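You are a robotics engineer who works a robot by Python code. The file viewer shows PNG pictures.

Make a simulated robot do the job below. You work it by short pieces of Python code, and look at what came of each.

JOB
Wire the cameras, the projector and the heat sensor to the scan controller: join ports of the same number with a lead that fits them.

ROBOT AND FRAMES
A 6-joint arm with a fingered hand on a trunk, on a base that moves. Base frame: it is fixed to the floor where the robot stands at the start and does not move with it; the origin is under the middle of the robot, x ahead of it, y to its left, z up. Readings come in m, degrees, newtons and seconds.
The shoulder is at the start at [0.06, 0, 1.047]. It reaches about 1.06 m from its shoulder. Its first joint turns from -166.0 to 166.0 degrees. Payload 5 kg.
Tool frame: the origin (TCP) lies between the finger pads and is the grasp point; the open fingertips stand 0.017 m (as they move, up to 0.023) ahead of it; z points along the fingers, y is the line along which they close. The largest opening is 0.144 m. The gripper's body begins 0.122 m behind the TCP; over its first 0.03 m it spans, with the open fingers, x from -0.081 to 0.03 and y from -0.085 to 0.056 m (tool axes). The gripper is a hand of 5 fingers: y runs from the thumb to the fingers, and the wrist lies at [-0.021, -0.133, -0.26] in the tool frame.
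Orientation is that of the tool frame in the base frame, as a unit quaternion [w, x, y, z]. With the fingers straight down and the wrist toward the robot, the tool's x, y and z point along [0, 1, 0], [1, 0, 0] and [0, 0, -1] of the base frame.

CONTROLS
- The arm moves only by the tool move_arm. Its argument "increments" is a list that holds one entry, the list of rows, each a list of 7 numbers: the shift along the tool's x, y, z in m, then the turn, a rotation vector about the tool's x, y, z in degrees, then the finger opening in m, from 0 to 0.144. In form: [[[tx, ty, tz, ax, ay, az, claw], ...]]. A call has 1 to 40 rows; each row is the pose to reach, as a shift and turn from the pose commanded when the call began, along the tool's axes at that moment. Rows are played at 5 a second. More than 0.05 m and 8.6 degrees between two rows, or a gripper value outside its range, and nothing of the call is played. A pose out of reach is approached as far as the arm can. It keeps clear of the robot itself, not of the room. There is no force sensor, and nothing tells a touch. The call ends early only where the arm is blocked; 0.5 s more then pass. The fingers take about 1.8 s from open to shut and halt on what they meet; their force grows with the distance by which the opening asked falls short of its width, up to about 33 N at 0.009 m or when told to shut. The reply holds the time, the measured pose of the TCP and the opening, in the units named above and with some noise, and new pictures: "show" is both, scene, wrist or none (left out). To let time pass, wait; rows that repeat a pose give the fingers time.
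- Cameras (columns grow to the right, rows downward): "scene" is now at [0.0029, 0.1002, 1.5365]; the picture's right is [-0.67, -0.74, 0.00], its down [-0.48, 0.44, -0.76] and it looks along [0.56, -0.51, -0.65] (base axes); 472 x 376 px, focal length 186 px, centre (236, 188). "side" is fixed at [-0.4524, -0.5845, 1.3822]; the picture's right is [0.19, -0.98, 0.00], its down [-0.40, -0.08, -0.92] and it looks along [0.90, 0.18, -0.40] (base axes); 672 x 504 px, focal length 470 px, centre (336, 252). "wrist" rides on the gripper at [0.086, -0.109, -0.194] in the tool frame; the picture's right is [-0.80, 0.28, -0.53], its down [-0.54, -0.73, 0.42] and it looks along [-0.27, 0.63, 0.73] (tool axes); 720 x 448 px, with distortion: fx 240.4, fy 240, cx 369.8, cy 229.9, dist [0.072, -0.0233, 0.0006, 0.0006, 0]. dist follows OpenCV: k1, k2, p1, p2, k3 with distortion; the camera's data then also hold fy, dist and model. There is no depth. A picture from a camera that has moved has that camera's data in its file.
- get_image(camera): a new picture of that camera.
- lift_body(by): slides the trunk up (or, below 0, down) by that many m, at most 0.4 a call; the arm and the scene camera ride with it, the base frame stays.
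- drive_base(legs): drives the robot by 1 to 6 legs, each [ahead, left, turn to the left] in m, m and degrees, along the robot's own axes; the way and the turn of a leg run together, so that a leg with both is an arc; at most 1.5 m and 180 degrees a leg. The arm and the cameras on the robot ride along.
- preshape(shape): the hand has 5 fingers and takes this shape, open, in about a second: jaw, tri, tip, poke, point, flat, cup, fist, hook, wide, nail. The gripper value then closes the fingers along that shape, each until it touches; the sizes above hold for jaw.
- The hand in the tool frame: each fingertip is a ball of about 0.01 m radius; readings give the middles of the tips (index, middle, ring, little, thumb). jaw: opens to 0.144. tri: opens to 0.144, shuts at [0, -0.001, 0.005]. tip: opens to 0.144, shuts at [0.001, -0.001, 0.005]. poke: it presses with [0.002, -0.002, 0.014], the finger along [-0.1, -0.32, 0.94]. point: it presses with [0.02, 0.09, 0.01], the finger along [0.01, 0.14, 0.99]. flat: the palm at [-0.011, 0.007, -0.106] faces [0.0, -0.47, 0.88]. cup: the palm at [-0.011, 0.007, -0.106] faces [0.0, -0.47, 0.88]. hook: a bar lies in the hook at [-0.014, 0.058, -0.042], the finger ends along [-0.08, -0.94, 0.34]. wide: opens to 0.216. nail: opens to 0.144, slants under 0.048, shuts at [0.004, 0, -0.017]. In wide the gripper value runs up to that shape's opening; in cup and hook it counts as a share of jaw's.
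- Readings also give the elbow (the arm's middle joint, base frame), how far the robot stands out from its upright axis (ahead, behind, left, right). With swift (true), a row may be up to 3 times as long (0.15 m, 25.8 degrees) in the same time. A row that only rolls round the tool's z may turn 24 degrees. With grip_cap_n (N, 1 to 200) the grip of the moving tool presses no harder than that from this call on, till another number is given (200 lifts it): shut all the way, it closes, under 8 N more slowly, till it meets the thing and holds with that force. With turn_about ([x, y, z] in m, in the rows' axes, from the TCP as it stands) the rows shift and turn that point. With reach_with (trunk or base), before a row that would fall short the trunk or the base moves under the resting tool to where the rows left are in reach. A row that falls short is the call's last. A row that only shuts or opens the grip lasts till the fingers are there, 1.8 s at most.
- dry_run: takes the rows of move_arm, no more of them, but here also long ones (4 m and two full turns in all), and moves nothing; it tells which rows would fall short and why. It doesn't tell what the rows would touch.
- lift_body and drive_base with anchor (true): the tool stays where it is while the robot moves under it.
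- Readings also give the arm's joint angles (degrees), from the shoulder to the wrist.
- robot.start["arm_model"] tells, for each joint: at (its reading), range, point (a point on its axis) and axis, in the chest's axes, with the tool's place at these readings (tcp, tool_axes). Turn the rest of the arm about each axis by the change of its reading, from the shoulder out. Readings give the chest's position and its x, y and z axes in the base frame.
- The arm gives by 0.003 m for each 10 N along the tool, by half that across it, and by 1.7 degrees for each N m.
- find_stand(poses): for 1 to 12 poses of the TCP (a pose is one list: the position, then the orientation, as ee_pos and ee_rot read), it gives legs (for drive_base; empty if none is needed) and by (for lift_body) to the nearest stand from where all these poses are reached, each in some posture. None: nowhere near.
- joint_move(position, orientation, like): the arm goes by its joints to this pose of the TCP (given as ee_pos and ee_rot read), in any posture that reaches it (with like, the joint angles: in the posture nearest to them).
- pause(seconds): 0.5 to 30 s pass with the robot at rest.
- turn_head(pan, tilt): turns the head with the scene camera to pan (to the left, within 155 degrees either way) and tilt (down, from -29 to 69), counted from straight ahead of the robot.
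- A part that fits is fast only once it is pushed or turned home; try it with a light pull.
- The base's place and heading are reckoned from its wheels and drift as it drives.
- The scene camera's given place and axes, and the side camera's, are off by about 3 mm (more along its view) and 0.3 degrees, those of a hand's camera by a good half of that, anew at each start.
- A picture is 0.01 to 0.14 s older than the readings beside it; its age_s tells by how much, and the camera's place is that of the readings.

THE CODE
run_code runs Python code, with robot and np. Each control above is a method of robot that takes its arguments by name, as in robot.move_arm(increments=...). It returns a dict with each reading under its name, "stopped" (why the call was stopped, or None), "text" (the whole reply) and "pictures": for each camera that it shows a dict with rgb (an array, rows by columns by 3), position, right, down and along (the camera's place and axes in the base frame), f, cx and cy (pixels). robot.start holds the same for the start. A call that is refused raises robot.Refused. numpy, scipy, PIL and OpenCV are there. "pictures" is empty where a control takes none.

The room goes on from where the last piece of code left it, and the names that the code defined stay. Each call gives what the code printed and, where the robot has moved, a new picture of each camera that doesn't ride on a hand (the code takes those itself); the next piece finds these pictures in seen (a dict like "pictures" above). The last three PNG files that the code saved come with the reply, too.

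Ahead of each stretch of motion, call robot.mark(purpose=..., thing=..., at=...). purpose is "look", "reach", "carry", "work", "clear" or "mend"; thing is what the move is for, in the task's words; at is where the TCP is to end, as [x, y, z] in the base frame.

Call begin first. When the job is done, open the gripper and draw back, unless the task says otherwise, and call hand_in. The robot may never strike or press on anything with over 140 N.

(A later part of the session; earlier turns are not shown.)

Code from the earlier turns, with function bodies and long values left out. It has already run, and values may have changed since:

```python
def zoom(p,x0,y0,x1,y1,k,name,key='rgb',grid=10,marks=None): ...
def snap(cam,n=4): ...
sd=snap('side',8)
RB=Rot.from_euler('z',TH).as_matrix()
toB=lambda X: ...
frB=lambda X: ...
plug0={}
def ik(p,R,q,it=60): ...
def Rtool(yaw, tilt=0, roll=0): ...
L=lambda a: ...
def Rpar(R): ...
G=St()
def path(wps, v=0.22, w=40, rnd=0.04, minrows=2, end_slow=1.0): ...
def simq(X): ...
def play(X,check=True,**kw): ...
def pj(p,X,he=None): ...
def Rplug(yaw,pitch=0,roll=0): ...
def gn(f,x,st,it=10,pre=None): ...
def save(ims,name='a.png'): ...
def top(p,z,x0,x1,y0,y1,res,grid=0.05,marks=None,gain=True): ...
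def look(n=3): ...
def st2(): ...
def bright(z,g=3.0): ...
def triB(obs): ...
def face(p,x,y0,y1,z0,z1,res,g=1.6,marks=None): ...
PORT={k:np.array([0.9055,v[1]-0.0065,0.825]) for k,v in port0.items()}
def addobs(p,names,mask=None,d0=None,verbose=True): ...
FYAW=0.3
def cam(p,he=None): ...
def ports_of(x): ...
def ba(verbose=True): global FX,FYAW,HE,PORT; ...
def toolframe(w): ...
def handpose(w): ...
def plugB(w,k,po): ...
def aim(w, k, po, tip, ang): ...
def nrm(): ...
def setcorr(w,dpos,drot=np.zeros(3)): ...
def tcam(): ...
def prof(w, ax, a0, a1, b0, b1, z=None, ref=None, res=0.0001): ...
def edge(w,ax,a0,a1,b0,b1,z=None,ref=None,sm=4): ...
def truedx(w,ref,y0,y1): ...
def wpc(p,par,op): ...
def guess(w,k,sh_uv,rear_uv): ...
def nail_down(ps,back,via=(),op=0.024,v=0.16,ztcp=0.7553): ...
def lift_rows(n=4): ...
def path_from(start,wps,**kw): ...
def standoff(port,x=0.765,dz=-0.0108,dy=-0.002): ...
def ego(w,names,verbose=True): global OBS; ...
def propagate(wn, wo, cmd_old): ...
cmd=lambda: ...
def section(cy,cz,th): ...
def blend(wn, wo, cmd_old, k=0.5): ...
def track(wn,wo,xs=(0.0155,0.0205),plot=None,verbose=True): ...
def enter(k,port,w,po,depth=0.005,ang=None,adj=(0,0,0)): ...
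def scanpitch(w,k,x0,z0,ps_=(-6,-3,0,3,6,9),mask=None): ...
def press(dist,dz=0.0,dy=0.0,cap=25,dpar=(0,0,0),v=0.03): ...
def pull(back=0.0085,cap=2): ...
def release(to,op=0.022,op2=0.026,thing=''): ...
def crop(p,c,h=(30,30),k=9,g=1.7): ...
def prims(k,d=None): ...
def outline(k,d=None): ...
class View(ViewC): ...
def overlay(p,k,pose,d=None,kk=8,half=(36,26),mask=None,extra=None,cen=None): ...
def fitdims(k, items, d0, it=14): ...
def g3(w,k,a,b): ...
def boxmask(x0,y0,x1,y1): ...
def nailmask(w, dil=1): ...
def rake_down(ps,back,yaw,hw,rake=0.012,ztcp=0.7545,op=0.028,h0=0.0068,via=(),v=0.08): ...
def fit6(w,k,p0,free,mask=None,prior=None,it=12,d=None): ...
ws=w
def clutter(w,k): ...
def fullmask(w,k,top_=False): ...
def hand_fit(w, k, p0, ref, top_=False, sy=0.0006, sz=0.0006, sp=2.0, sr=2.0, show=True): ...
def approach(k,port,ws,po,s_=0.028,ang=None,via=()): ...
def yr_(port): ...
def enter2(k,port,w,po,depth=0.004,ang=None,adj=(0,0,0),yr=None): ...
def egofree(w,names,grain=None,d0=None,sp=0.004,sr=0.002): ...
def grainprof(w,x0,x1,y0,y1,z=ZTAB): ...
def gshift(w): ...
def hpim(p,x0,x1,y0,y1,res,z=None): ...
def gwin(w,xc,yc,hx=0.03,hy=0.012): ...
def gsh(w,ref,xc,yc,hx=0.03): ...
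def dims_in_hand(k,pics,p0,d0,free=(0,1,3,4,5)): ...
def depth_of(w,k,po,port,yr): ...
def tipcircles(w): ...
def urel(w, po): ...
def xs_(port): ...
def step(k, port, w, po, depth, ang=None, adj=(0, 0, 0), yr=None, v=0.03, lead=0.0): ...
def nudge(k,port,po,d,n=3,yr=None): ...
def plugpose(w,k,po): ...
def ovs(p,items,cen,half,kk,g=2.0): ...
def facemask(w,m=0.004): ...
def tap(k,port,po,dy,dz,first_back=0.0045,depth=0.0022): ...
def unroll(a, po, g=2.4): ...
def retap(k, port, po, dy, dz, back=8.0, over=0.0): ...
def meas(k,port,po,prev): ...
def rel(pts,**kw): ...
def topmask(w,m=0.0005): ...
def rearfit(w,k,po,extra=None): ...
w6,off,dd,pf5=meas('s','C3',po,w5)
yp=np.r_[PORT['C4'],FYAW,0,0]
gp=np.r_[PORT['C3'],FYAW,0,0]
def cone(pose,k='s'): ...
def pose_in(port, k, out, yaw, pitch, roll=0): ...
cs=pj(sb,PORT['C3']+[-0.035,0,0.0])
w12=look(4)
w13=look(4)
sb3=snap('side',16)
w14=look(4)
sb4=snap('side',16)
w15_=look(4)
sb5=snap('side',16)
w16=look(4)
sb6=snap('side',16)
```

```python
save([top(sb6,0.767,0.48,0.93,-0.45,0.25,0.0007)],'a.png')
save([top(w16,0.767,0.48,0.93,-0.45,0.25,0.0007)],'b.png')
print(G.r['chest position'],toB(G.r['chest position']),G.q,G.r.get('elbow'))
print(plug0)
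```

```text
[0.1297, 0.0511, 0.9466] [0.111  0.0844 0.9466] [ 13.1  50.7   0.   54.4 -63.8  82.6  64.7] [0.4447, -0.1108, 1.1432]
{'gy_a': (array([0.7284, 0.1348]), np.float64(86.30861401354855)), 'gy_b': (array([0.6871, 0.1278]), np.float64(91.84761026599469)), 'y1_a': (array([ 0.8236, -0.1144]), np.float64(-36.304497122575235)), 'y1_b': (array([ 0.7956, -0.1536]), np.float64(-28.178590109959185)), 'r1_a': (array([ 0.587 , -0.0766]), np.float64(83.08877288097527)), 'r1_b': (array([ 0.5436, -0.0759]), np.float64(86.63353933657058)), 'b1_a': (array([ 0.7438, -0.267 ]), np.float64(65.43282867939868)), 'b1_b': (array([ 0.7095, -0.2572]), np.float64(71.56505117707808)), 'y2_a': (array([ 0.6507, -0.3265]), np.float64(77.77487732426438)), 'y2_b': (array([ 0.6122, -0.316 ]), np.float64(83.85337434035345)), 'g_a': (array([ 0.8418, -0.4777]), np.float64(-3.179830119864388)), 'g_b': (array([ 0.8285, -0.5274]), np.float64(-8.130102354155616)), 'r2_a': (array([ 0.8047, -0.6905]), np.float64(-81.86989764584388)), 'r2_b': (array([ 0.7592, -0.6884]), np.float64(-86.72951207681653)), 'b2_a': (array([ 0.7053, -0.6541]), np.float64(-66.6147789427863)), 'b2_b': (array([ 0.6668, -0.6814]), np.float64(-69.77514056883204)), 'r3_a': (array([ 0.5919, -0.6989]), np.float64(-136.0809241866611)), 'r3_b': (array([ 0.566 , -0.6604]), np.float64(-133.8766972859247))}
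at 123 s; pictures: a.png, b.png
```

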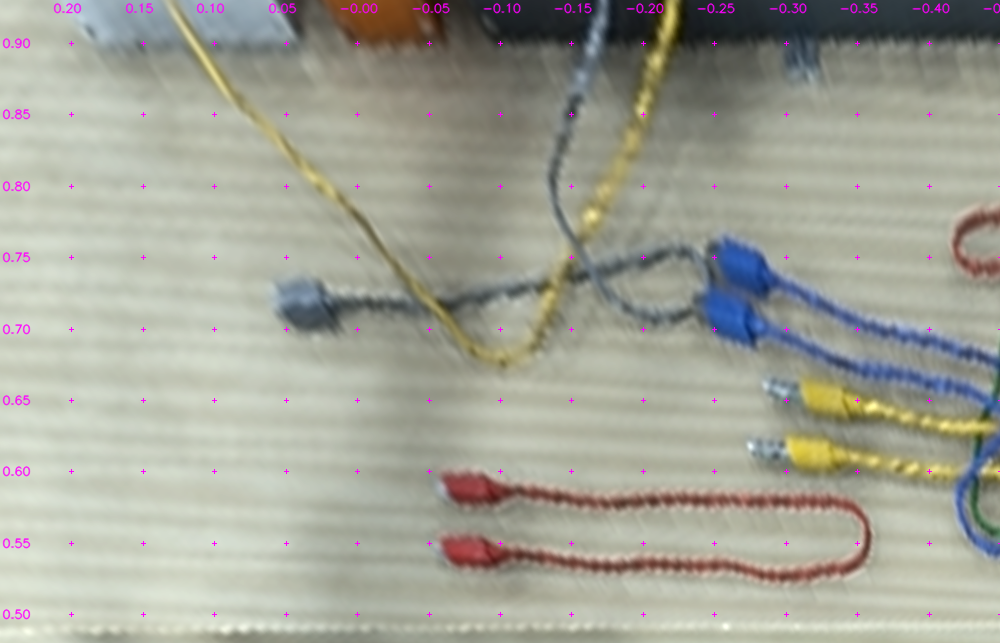

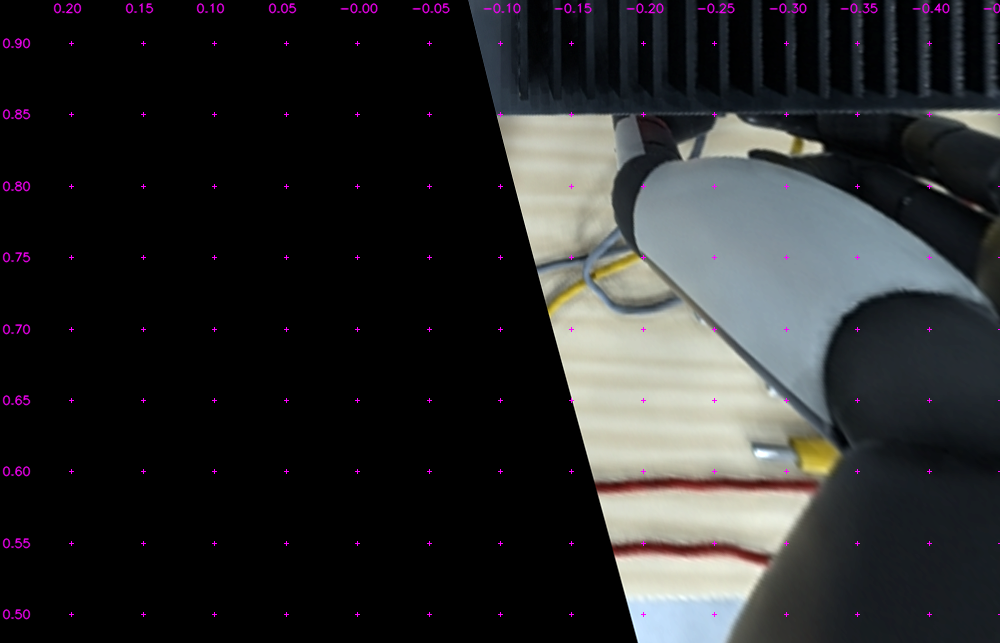

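```python
def chain(q,c,poses,n=10,Rch=None):
    # follow a list of 6-vectors (pos, yaw, tilt, roll) from joint angles q with the chest at c
    Rch=RB.T@np.array(G.r['chest axes']).T if Rch is None else Rch;out=[]
    for a,b in zip(poses[:-1],poses[1:]):
        a=np.array(a,float);b=np.array(b,float);em=0;sm=1;dq=0
        for t in np.linspace(0,1,n+1)[1:]:
            x=a+(b-a)*t;qn,e,sv=ik(Rch.T@(x[:3]-c),Rch.T@Rtool(*x[3:6]),q,30);dq=max(dq,np.abs(qn-q).max());q=qn;em=max(em,e);sm=min(sm,sv)
        out.append((q.round().astype(int).tolist(),round(em,4),round(sm,3),round(dq)))
    return out
for cz in (0.9466,0.87):
  for tl in (0,25):
    c=np.array([0.111,0.0844,cz]);print('chest',cz,'tilt',tl)
    P=[cmd(),[0.79,-0.19,0.86,0,tl,0],[0.718,0.03,0.83,90,tl,0],[0.718,0.03,0.757,90,tl,0],[0.78,-0.025,0.81,0,tl,0],[0.885,-0.025,0.81,0,tl,0],[0.587,-0.085,0.757,83,tl,0],[0.885,-0.17,0.81,0,tl,-8],[0.545,-0.085,0.757,87,tl,0],[0.885,0.16,0.81,0,tl,-10],[0.74,-0.27,0.757,65,tl,0]]
    for p_,o in zip(P[1:],chain(G.q.copy(),c,P)): print('  ',p_,o)
```

```text
chest 0.9466 tilt 0
   [0.79, -0.19, 0.86, 0, 0, 0] ([13, 31, 0, 80, -62, 78, 71], np.float64(0.0), np.float64(0.07), 3)
   [0.718, 0.03, 0.83, 90, 0, 0] ([10, 4, 0, 121, 14, 22, -32], np.float64(0.0001), np.float64(0.042), 24)
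   [0.718, 0.03, 0.757, 90, 0, 0] ([10, 11, 0, 125, 37, 11, -51], np.float64(0.0), np.float64(0.022), 4)
   [0.78, -0.025, 0.81, 0, 0, 0] ([-3, 30, 0, 89, -64, 81, 87], np.float64(0.0001), np.float64(0.018), 54)
   [0.885, -0.025, 0.81, 0, 0, 0] ([-2, 48, 0, 59, -66, 93, 74], np.float64(0.0), np.float64(0.07), 4)
   [0.587, -0.085, 0.757, 83, 0, 0] ([31, -1, 0, 140, 62, 18, -90], np.float64(0.0001), np.float64(0.015), 79)
   [0.885, -0.17, 0.81, 0, 0, -8] ([7, 50, 0, 58, -72, 86, 74], np.float64(0.0001), np.float64(0.01), 68)
   [0.545, -0.085, 0.757, 87, 0, 0] ([37, -6, 0, 145, 61, 25, -100], np.float64(0.0001), np.float64(0.011), 101)
   [0.885, 0.16, 0.81, 0, 0, -10] ([-20, 61, 0, 40, -84, 119, 72], np.float64(0.0001), np.float64(0.008), 122)
   [0.74, -0.27, 0.757, 65, 0, 0] ([35, 27, 0, 101, 19, 19, -36], np.float64(0.0001), np.float64(0.031), 42)
chest 0.9466 tilt 25
   [0.79, -0.19, 0.86, 0, 25, 0] ([16, 17, 0, 105, -65, 43, 110], np.float64(0.0), np.float64(0.075), 7)
   [0.718, 0.03, 0.83, 90, 25, 0] ([24, 11, 0, 118, 50, 45, -73], np.float64(0.0001), np.float64(0.021), 51)
   [0.718, 0.03, 0.757, 90, 25, 0] ([24, 19, 0, 120, 63, 41, -87], np.float64(0.0), np.float64(0.075), 2)
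   [0.78, -0.025, 0.81, 0, 25, 0] ([-3, 17, 0, 113, 134, -53, -22], np.float64(0.0), np.float64(0.007), 60)
   [0.885, -0.025, 0.81, 0, 25, 0] ([-3, 32, 0, 91, 141, -57, -29], np.float64(0.0), np.float64(0.095), 2)
   [0.587, -0.085, 0.757, 83, 25, 0] ([46, 11, 0, 131, -97, -50, 107], np.float64(0.0001), np.float64(0.004), 100)
   [0.885, -0.17, 0.81, 0, 25, -8] ([8, 34, 0, 90, 127, -51, -32], np.float64(0.0001), np.float64(0.015), 84)
   [0.545, -0.085, 0.757, 87, 25, 0] ([51, 9, 0, 134, -100, -56, 104], np.float64(0.0001), np.float64(0.015), 78)
   [0.885, 0.16, 0.81, 0, 25, -10] ([-23, 41, 0, 80, 146, -83, -10], np.float64(0.0001), np.float64(0.023), 70)
   [0.74, -0.27, 0.757, 65, 25, 0] ([46, 34, 0, 96, -106, -43, 130], np.float64(0.0001), np.float64(0.012), 111)
chest 0.87 tilt 0
   [0.79, -0.19, 0.86, 0, 0, 0] ([13, 29, 0, 73, -63, 87, 61], np.float64(0.0), np.float64(0.06), 9)
   [0.718, 0.03, 0.83, 90, 0, 0] ([10, -1, 0, 116, 4, 34, -28], np.float64(0.0001), np.float64(0.063), 17)
   [0.718, 0.03, 0.757, 90, 0, 0] ([10, 4, 0, 121, 13, 22, -32], np.float64(0.0001), np.float64(0.045), 1)
   [0.78, -0.025, 0.81, 0, 0, 0] ([-3, 26, 0, 84, -65, 90, 77], np.float64(0.0001), np.float64(0.043), 29)
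   [0.885, -0.025, 0.81, 0, 0, 0] ([-2, 46, 0, 52, -69, 103, 64], np.float64(0.0), np.float64(0.06), 4)
   [0.587, -0.085, 0.757, 83, 0, 0] ([31, -11, 0, 136, 30, 28, -62], np.float64(0.0001), np.float64(0.04), 36)
   [0.885, -0.17, 0.81, 0, 0, -8] ([7, 47, 0, 52, -74, 93, 64], np.float64(0.0001), np.float64(0.036), 33)
   [0.545, -0.085, 0.757, 87, 0, 0] ([37, -16, 0, 141, 34, 35, -76], np.float64(0.0001), np.float64(0.035), 38)
   [0.885, 0.16, 0.81, 0, 0, -10] ([-20, 60, 0, 30, -93, 131, 57], np.float64(0.0001), np.float64(0.027), 50)
   [0.74, -0.27, 0.757, 65, 0, 0] ([35, 21, 0, 98, 8, 29, -30], np.float64(0.0001), np.float64(0.053), 30)
chest 0.87 tilt 25
   [0.79, -0.19, 0.86, 0, 25, 0] ([16, 12, 0, 100, -58, 50, 96], np.float64(0.0), np.float64(0.066), 7)
   [0.718, 0.03, 0.83, 90, 25, 0] ([24, 5, 0, 113, 38, 52, -62], np.float64(0.0001), np.float64(0.044), 27)
   [0.718, 0.03, 0.757, 90, 25, 0] ([24, 11, 0, 117, 49, 45, -72], np.float64(0.0001), np.float64(0.086), 1)
   [0.78, -0.025, 0.81, 0, 25, 0] ([-3, 11, 0, 109, -69, 60, 117], np.float64(0.0001), np.float64(0.023), 56)
   [0.885, -0.025, 0.81, 0, 25, 0] ([-3, 27, 0, 87, -66, 64, 109], np.float64(0.0), np.float64(0.096), 2)
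   [0.587, -0.085, 0.757, 83, 25, 0] ([46, 2, 0, 129, 44, 57, -87], np.float64(0.0001), np.float64(0.022), 59)
   [0.885, -0.17, 0.81, 0, 25, -8] ([8, 29, 0, 87, -74, 56, 109], np.float64(0.0001), np.float64(0.014), 89)
   [0.545, -0.085, 0.757, 87, 25, 0] ([51, 0, 0, 131, 39, 63, -94], np.float64(0.0001), np.float64(0.014), 96)
   [0.885, 0.16, 0.81, 0, 25, -10] ([-23, 36, 0, 76, -82, 89, 112], np.float64(0.0001), np.float64(0.009), 122)
   [0.74, -0.27, 0.757, 65, 25, 0] ([46, 28, 0, 93, 41, 48, -62], np.float64(0.0001), np.float64(0.016), 86)
at 123 s; pictures: none, as the robot has not moved
```

```python
wr=release(np.array([0.795,-0.185,0.85,12,0,0]),op=0.022,op2=0.026,thing='grey lead, controller port 3')
wr=look(6);egofree(wr,['C1','C2','C5','C6'])
save([overlay(wr,'s',gp,kk=10,half=(45,35),extra=cone(gp))],'a.png')
save([bright(zoom(wr,0,0,720,448,2,None,grid=0),1.3)],'b.png')
```

```text
t 126.7 tcp [ 0.7966 -0.1852  0.8479] [12.06  0.22 -0.13] dev mm [ 1.6 -0.2 -2.1] [ 0.06  0.22 -0.13] open 0.0253 tips [  4.4  24.9 -15.3   3.8 -23.7 -18.5]
76 corr [-0.06  1.03  0.18] [-0.12 -0.   -0.03] sig [0.4789 0.3373 0.6499] res [ 0.6 -0.7 -1.3  1.2  0.3 -0.3  1.5 -1. ]
at 127 s; pictures: scene, side, a.png, b.png
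```

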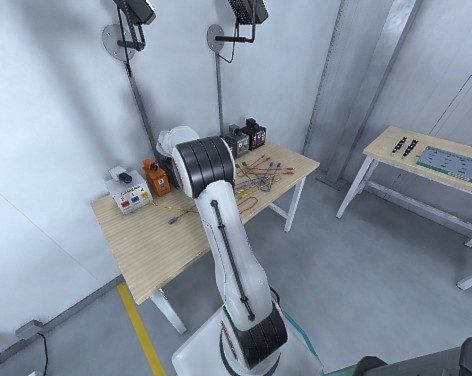

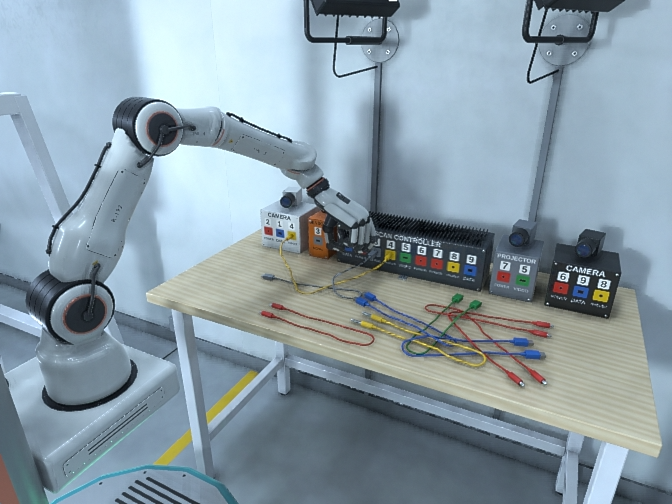

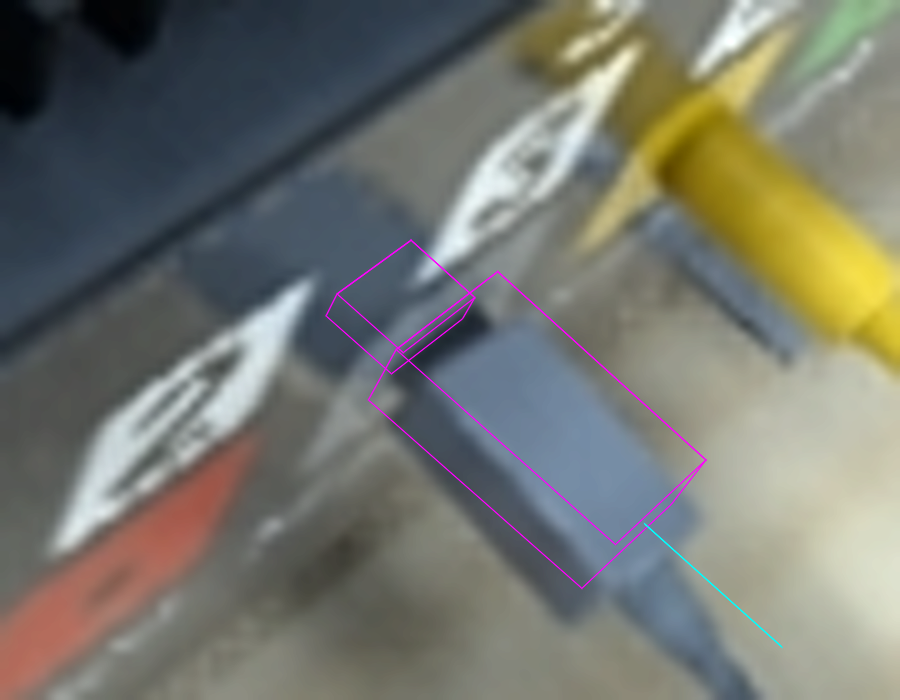

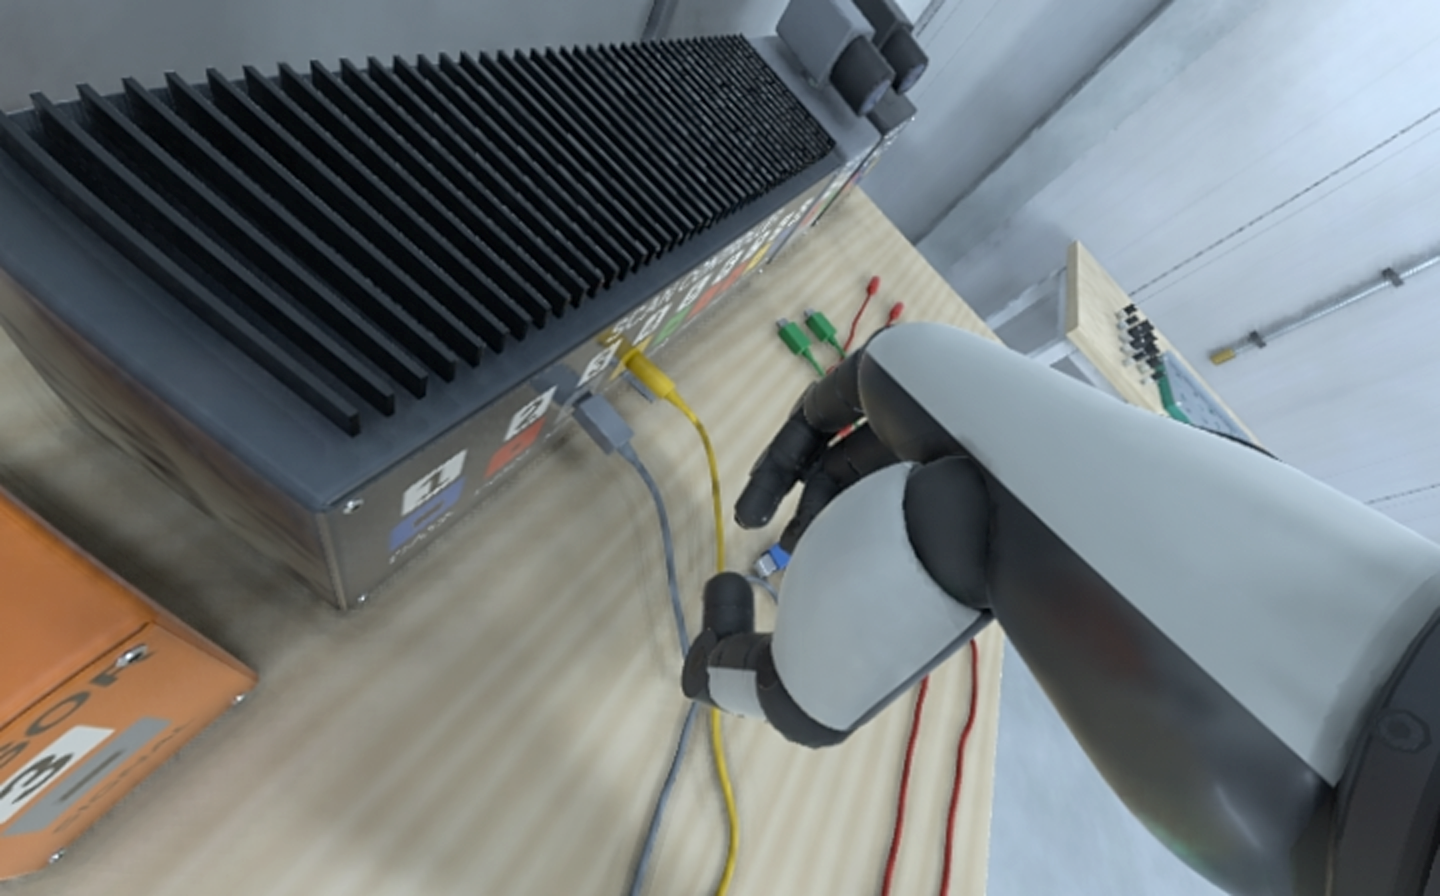

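```python
def fit_in(w,port,k,x0=(0.003,0,8),mask=None):
    p0=pose_in(port,k,*x0);mk=facemask(w,0.001)|clutter(w,k)|nailmask(w)
    if mask is not None: mk|=mask
    for rep in range(2):
        v=View(w,k,pose_in(port,k,*x0),mk,pad=3)
        x0,sg=gn(lambda x:v.res(k,pose_in(port,k,*x)),x0,[4e-4,1,1],10,lambda x:v.reweight(k,pose_in(port,k,*x)))
    print(port,'out mm',round(x0[0]*1000,2),'yaw,pitch',x0[1:].round(1),'sg',(sg*[1000,1,1]).round(2),v.rms);return pose_in(port,k,*x0)
pg=fit_in(wr,'C3','s');py=fit_in(wr,'C4','y',(0.001,0,1))
save([overlay(wr,'s',pg,kk=12,half=(35,30),extra=cone(pg)),overlay(wr,'y',py,kk=12,half=(30,30),extra=cone(py,'y'))],'a.png')
save([crop(wr,pj(wr,PORT['C3']),(22,18),22,2.6)],'b.png')
```

```text
C3 out mm 3.42 yaw,pitch [-2.   9.1] sg [0.08 0.43 0.6 ] (2.48, 3.04)
C4 out mm 0.2 yaw,pitch [4.4 4.5] sg [0.24 1.94 2.12] (3.9, 3.67)
at 127 s; pictures: a.png, b.png
```

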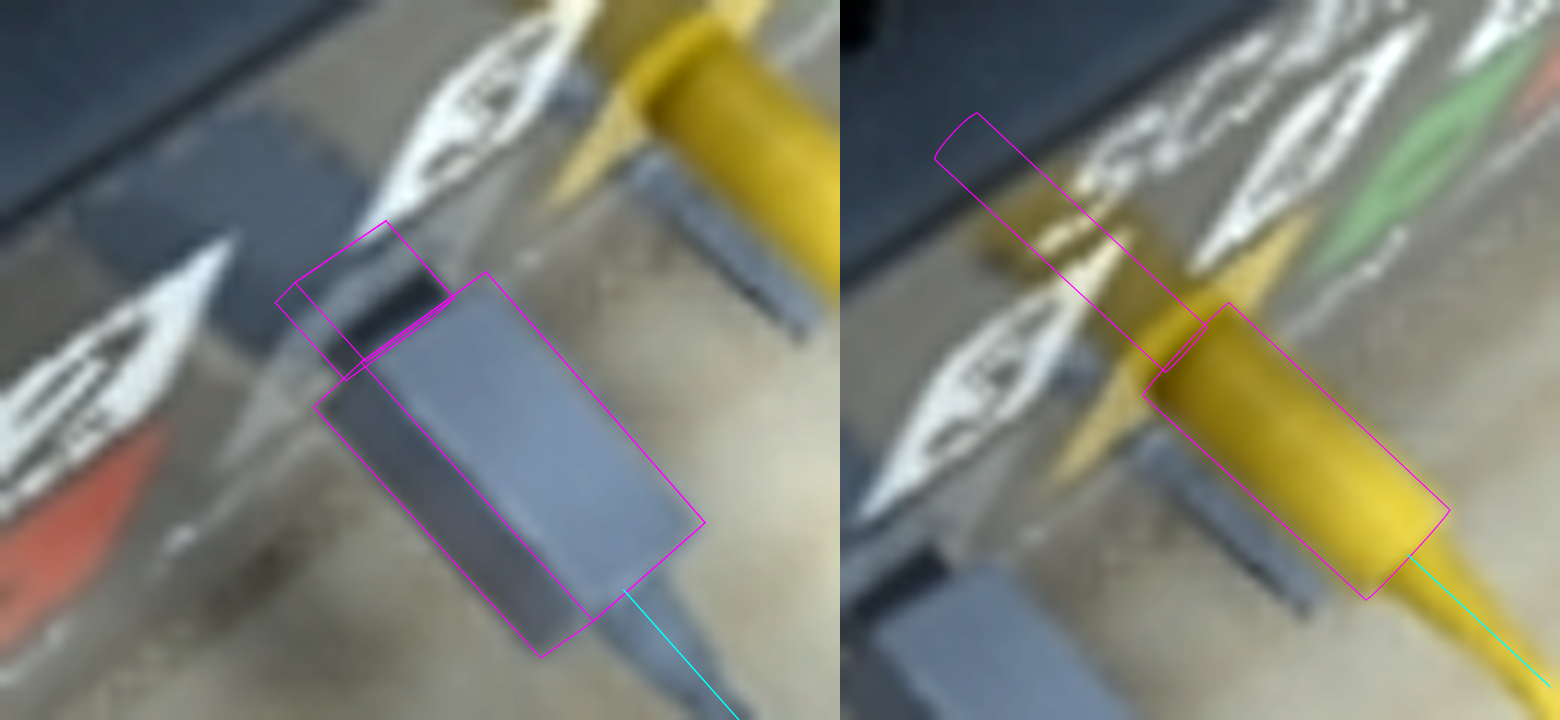

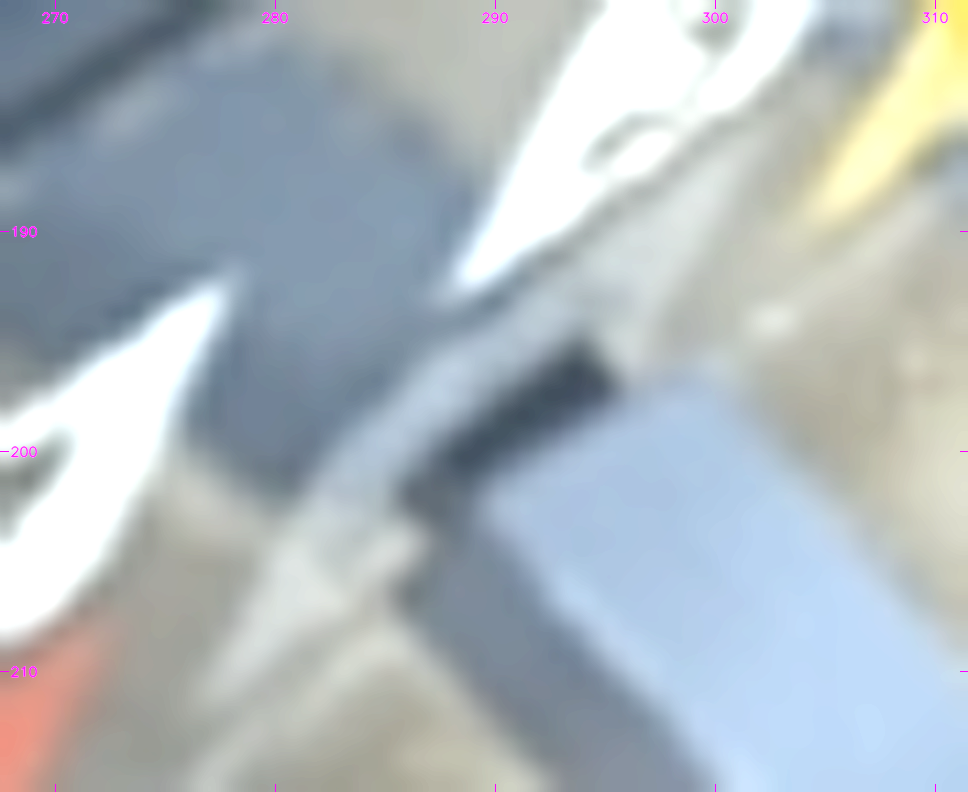

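```python
HF=np.array([0.0042,0.0012,0.0168])
def hand_to(w,P,par,h=HF):
    # command that puts the hand-fixed point h (level-hand frame) at P with the true hand angles par (yaw,pitch,roll)
    o,R=handpose(w);Rn=Rplug(*par);on=P-Rn@h;pr=Rpar(Rn@R.T@Rtool(*G.cpar));pr[0]+=360*np.round((G.cpar[0]-pr[0])/360)
    return np.r_[G.cp+on-o,pr]
print((handpose(wr)[0]-G.cp)*1000)
Pc=pg[:3]-Rplug(*pg[3:])[:,0]*(0.0296+0.0105);print(Pc)
tgt=hand_to(wr,Pc,[FYAW,0,-9]);print(tgt)
X=path([[*(tgt[:3]+[-0.006,0,0.028]),*tgt[3:],0.016],[*tgt,0.016]],v=0.1,rnd=0.02)
print(simq(X))
robot.mark(purpose='mend',thing='grey lead, press home in controller port 3',at=L(frB(tgt[:3])))
c_old=cmd();play(X);w17=look(4);st2();blend(w17,wr,c_old);track(w17,ws,xs=xs_('C3'));o,R=handpose(w17);print((o+R@HF-Pc)*1000)
save([overlay(w17,'s',pg,kk=10,half=(40,35),extra=cone(pg),cen=(365,275))],'a.png')
sb7=snap('side',8);sb7['corr']=sd['corr']
save(ovs(sb7,[('y',yp),('s',pg)],pj(sb7,PORT['C3']+[-0.03,-0.01,0.0]),(32,26),10,2.2),'b.png')
```

```text
[ 1.4661  0.4283 -1.6586]
[ 0.8647 -0.2148  0.814 ]
[ 0.859  -0.2191  0.7992  0.3384 -0.1918 -8.7586]
{'err': np.float64(0.0001), 'smin': np.float64(0.079), 'dq': array([1., 5., 0., 5., 4., 4., 2.]), 'q': array([ 11.,  47.,   0.,  65., -72.,  79.,  77.]), 'lo': array([ 11.,  28.,   0.,  65., -72.,  65.,  67.]), 'hi': array([ 14.,  47.,   0.,  86., -59.,  79.,  77.])}
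t 128.7 tcp [ 0.8608 -0.2189  0.7994] [ 0.12  0.04 -8.89] dev mm [1.8 0.2 0.1] [-0.22  0.23 -0.13] open 0.0167 tips [  3.7  17.7 -15.8   3.5 -19.  -17.3]
cmd-vs-read mm [-0.83  0.93 -2.12] [-0.11  0.04  0.24]
track n 5 dy,dz mm [ 0.89 -0.52] roll 0.013 last [0.4  0.18 0.39] tip sig mm [1.08 0.77] rms deg 0.103 angles [51 53 55 57 59]
[0.1815 1.1749 0.5071]
at 129 s; pictures: scene, side, a.png, b.png
```

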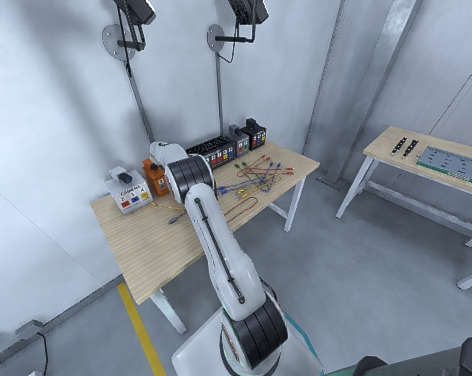

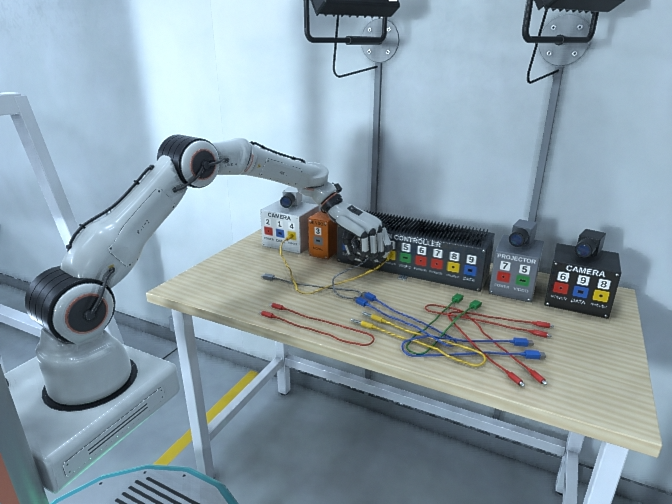

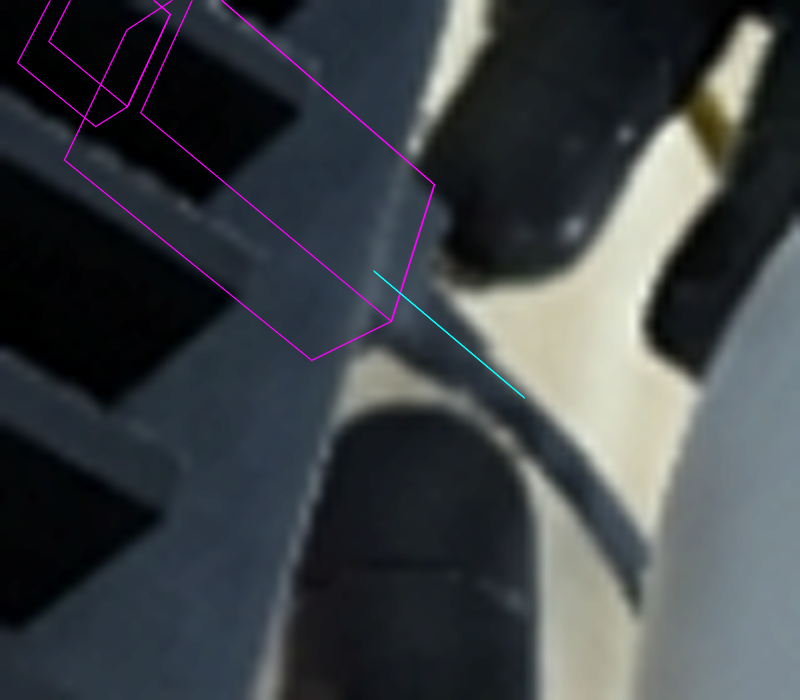

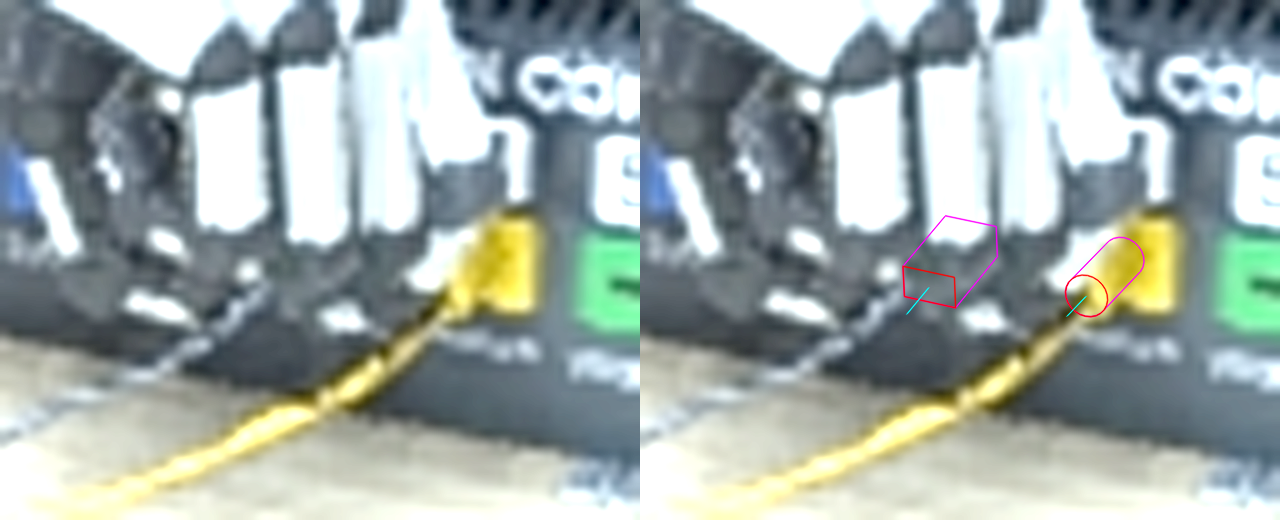

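```python
play([np.r_[G.cp+[-0.0005,-0.0005,0.0005],G.cpar,0.0]],grip_cap_n=5)
c_old=cmd();o,R=handpose(w17)
rel([(0,-0.5,2.0),(0,-1.0,4.5),(0,-1.2,6.0)])
w18=look(4);st2();propagate(w18,w17,c_old-np.r_[-0.0005,-0.0005,0.0005,0,0,0]);w18['corr']=0.5*(w18['corr']+w17['corr']);track(w18,ws,xs=xs_('C3'));o,R=handpose(w18);print((o+R@HF-PORT['C3'])*1000)
save([overlay(w18,'s',gp,kk=10,half=(40,35),extra=cone(gp),cen=(365,275))],'a.png')
sb8=snap('side',8);sb8['corr']=sd['corr']
save(ovs(sb8,[('y',yp),('s',gp)],pj(sb8,PORT['C3']+[-0.03,-0.01,0.0]),(32,26),10,2.2),'b.png')
```

```text
t 130.7 tcp [ 0.8602 -0.2217  0.8039] [ 0.3  -0.2  -8.69] dev mm [ 1.7 -0.9 -1.8] [-0.04 -0.01  0.07] open 0.0022 tips [  5.2  10.1 -16.1   3.5 -13.6 -18.2]
cmd-vs-read mm [-0.59  3.36  0.22] [-0.3  -0.21 -0.04]
track n 9 dy,dz mm [-0.69  1.92] roll -0.039 last [-0.01  0.84  0.58] tip sig mm [0.94 0.69] rms deg 0.013 angles [49 51 53 55 57 59 60 61 63]
[-43.2642  -0.5755   0.706 ]
at 131 s; pictures: scene, side, a.png, b.png
```

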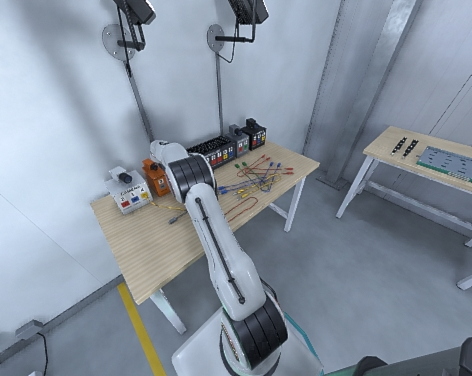

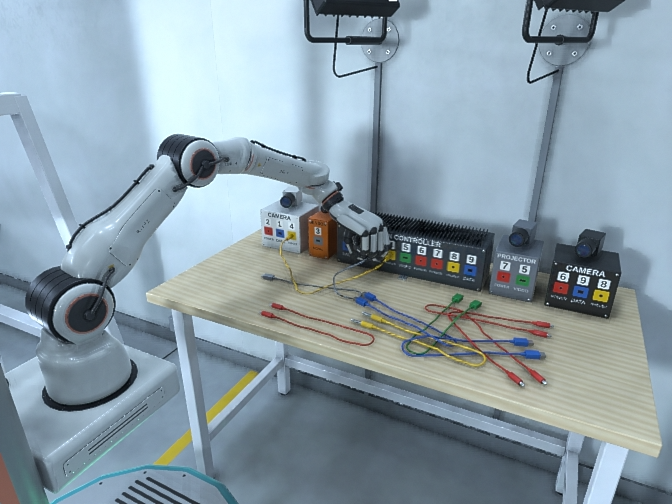

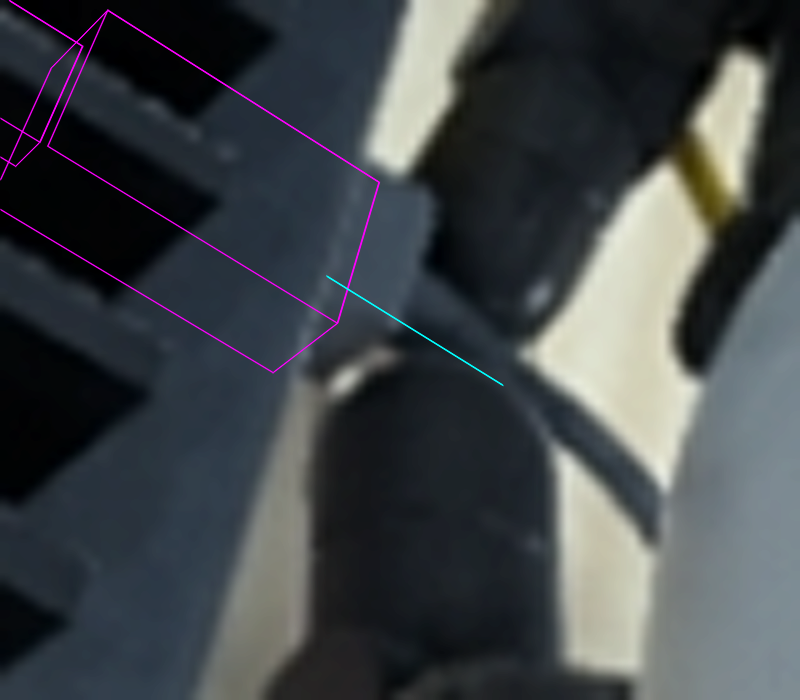

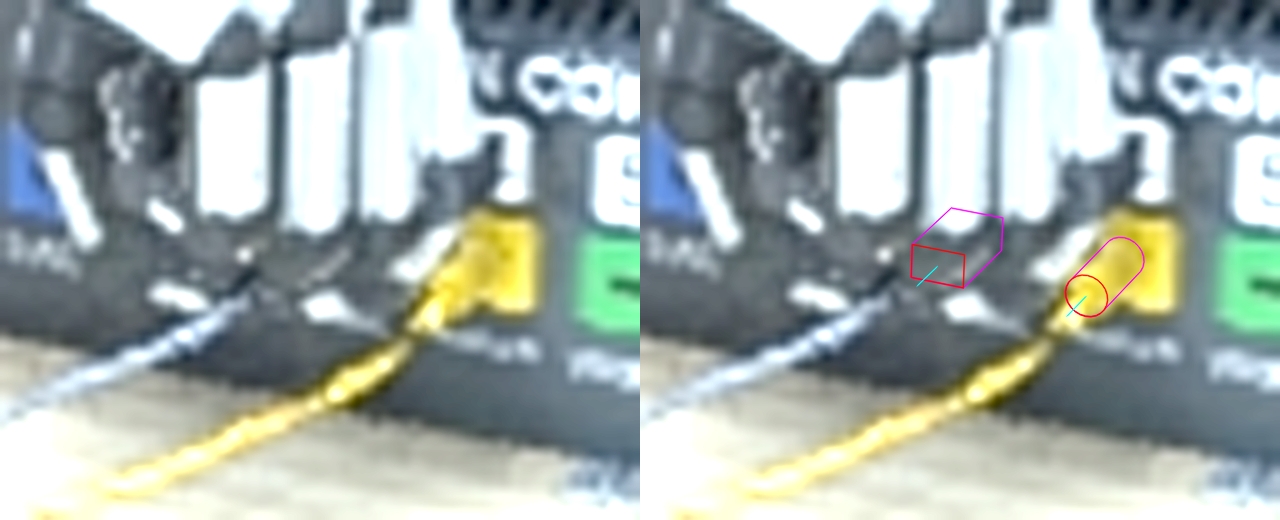

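```python
robot.mark(purpose='work',thing='grey lead, press home in controller port 3',at=L(frB(G.cp+[0.008,0,0])))
rel([(1.5,0.3,-0.6),(3.5,0.6,-1.2),(5.5,0.8,-1.5)],grip_cap_n=8)
w19=look(4);st2();w19['corr']=w18['corr'].copy();track(w19,ws,xs=xs_('C3'));o,R=handpose(w19);print((o+R@HF-PORT['C3'])*1000)
save([overlay(p_,'s',gp,kk=10,half=(35,35),extra=cone(gp),cen=(360,275)) for p_ in (w18,w19)],'a.png')
sb9=snap('side',8);sb9['corr']=sd['corr']
save(ovs(sb9,[('y',yp),('s',gp)],pj(sb9,PORT['C3']+[-0.03,-0.01,0.0]),(32,26),10,2.2),'b.png')
```

```text
t 131.8 tcp [ 0.8632 -0.2213  0.8026] [ 0.1  -0.1  -8.59] dev mm [-0.9 -1.3 -1.6] [-0.24  0.1   0.17] open 0.0 tips [  4.9  10.1 -15.4   2.1 -11.8 -18.5]
track n 22 dy,dz mm [-2.02 -0.19] roll -0.045 last [-0.12  0.01 -0.08] tip sig mm [0.29 0.23] rms deg 0.082 angles [19. 61.]
[-40.3213  -2.3634  -0.6431]
at 132 s; pictures: scene, side, a.png, b.png
```

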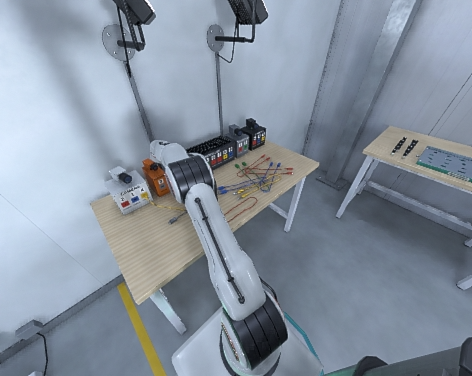

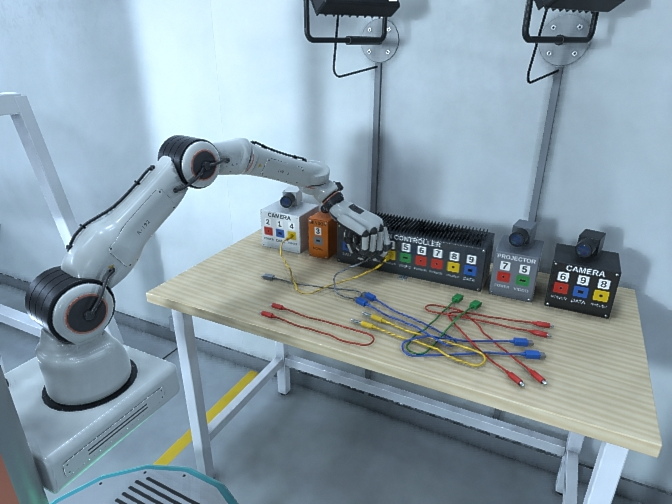

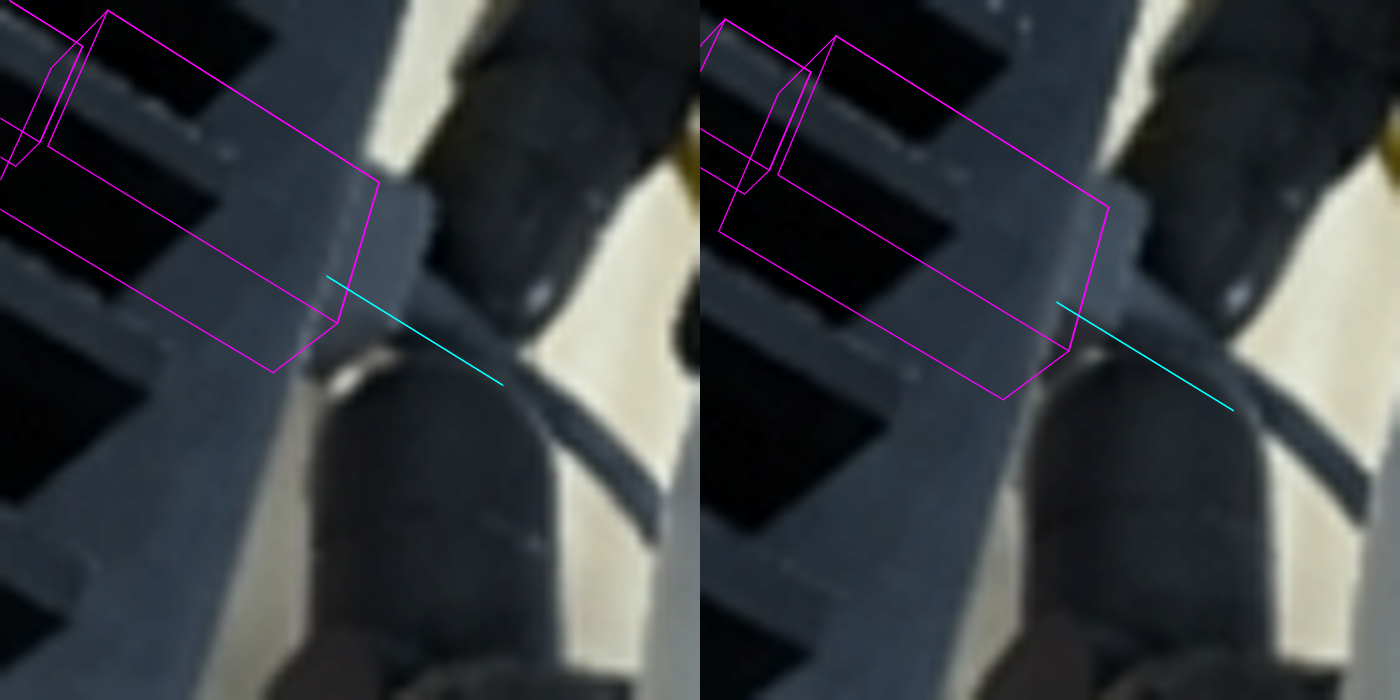

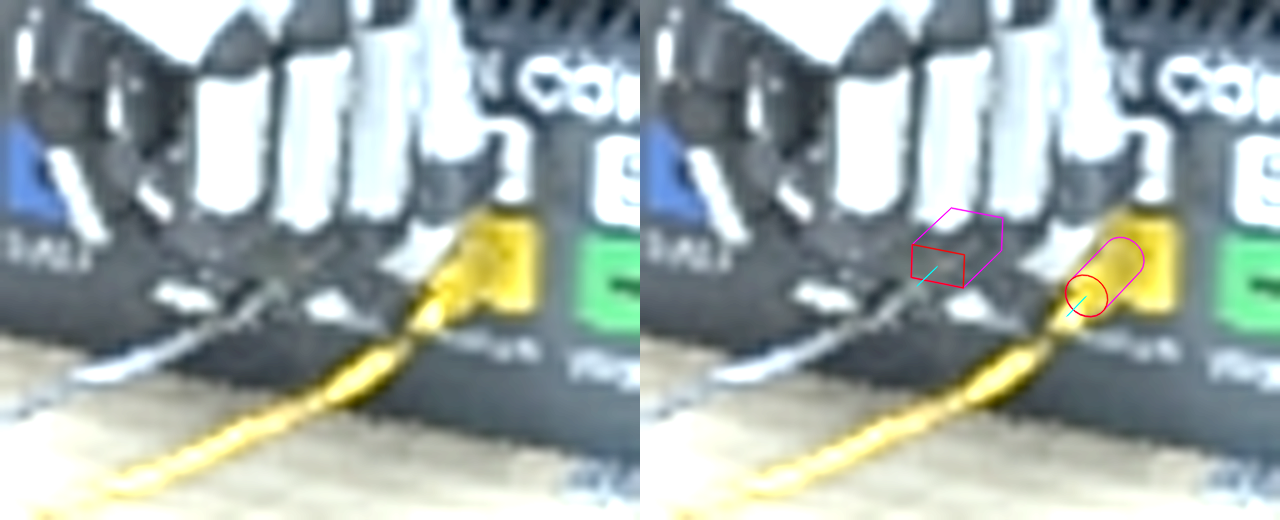

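```python
rel([(0.8,1.5,0),(2.0,2.6,0),(3.5,3.0,0)],grip_cap_n=10)
w20=look(4);st2();w20['corr']=w19['corr'].copy();track(w20,ws,xs=xs_('C3'));o,R=handpose(w20);print((o+R@HF-PORT['C3'])*1000,depth_of(w20,'s',pf5,'C3',yr_('C3'))[1],depth_of(w19,'s',pf5,'C3',yr_('C3'))[1])
save([overlay(p_,'s',gp,kk=10,half=(35,35),extra=cone(gp),cen=(360,275)) for p_ in (w19,w20)],'a.png')
sb9=snap('side',8);sb9['corr']=sd['corr']
save(ovs(sb9,[('y',yp),('s',gp)],pj(sb9,PORT['C3']+[-0.03,-0.01,0.0]),(32,26),10,2.2),'b.png')
```

```text
t 132.7 tcp [ 0.8656 -0.2194  0.801 ] [-0.1  -0.05 -8.64] dev mm [-1.9 -2.5 -3.2] [-0.44  0.15  0.12] open 0.0 tips [  4.9  10.1 -15.4   1.7 -11.4 -17.9]
track n 22 dy,dz mm [0.11 0.54] roll -0.033 last [0.06 0.01 0.03] tip sig mm [0.26 0.2 ] rms deg 0.09 angles [19. 61.]
[-37.9022  -0.4937  -1.68  ] 2.06 0.93
at 133 s; pictures: scene, side, a.png, b.png
```

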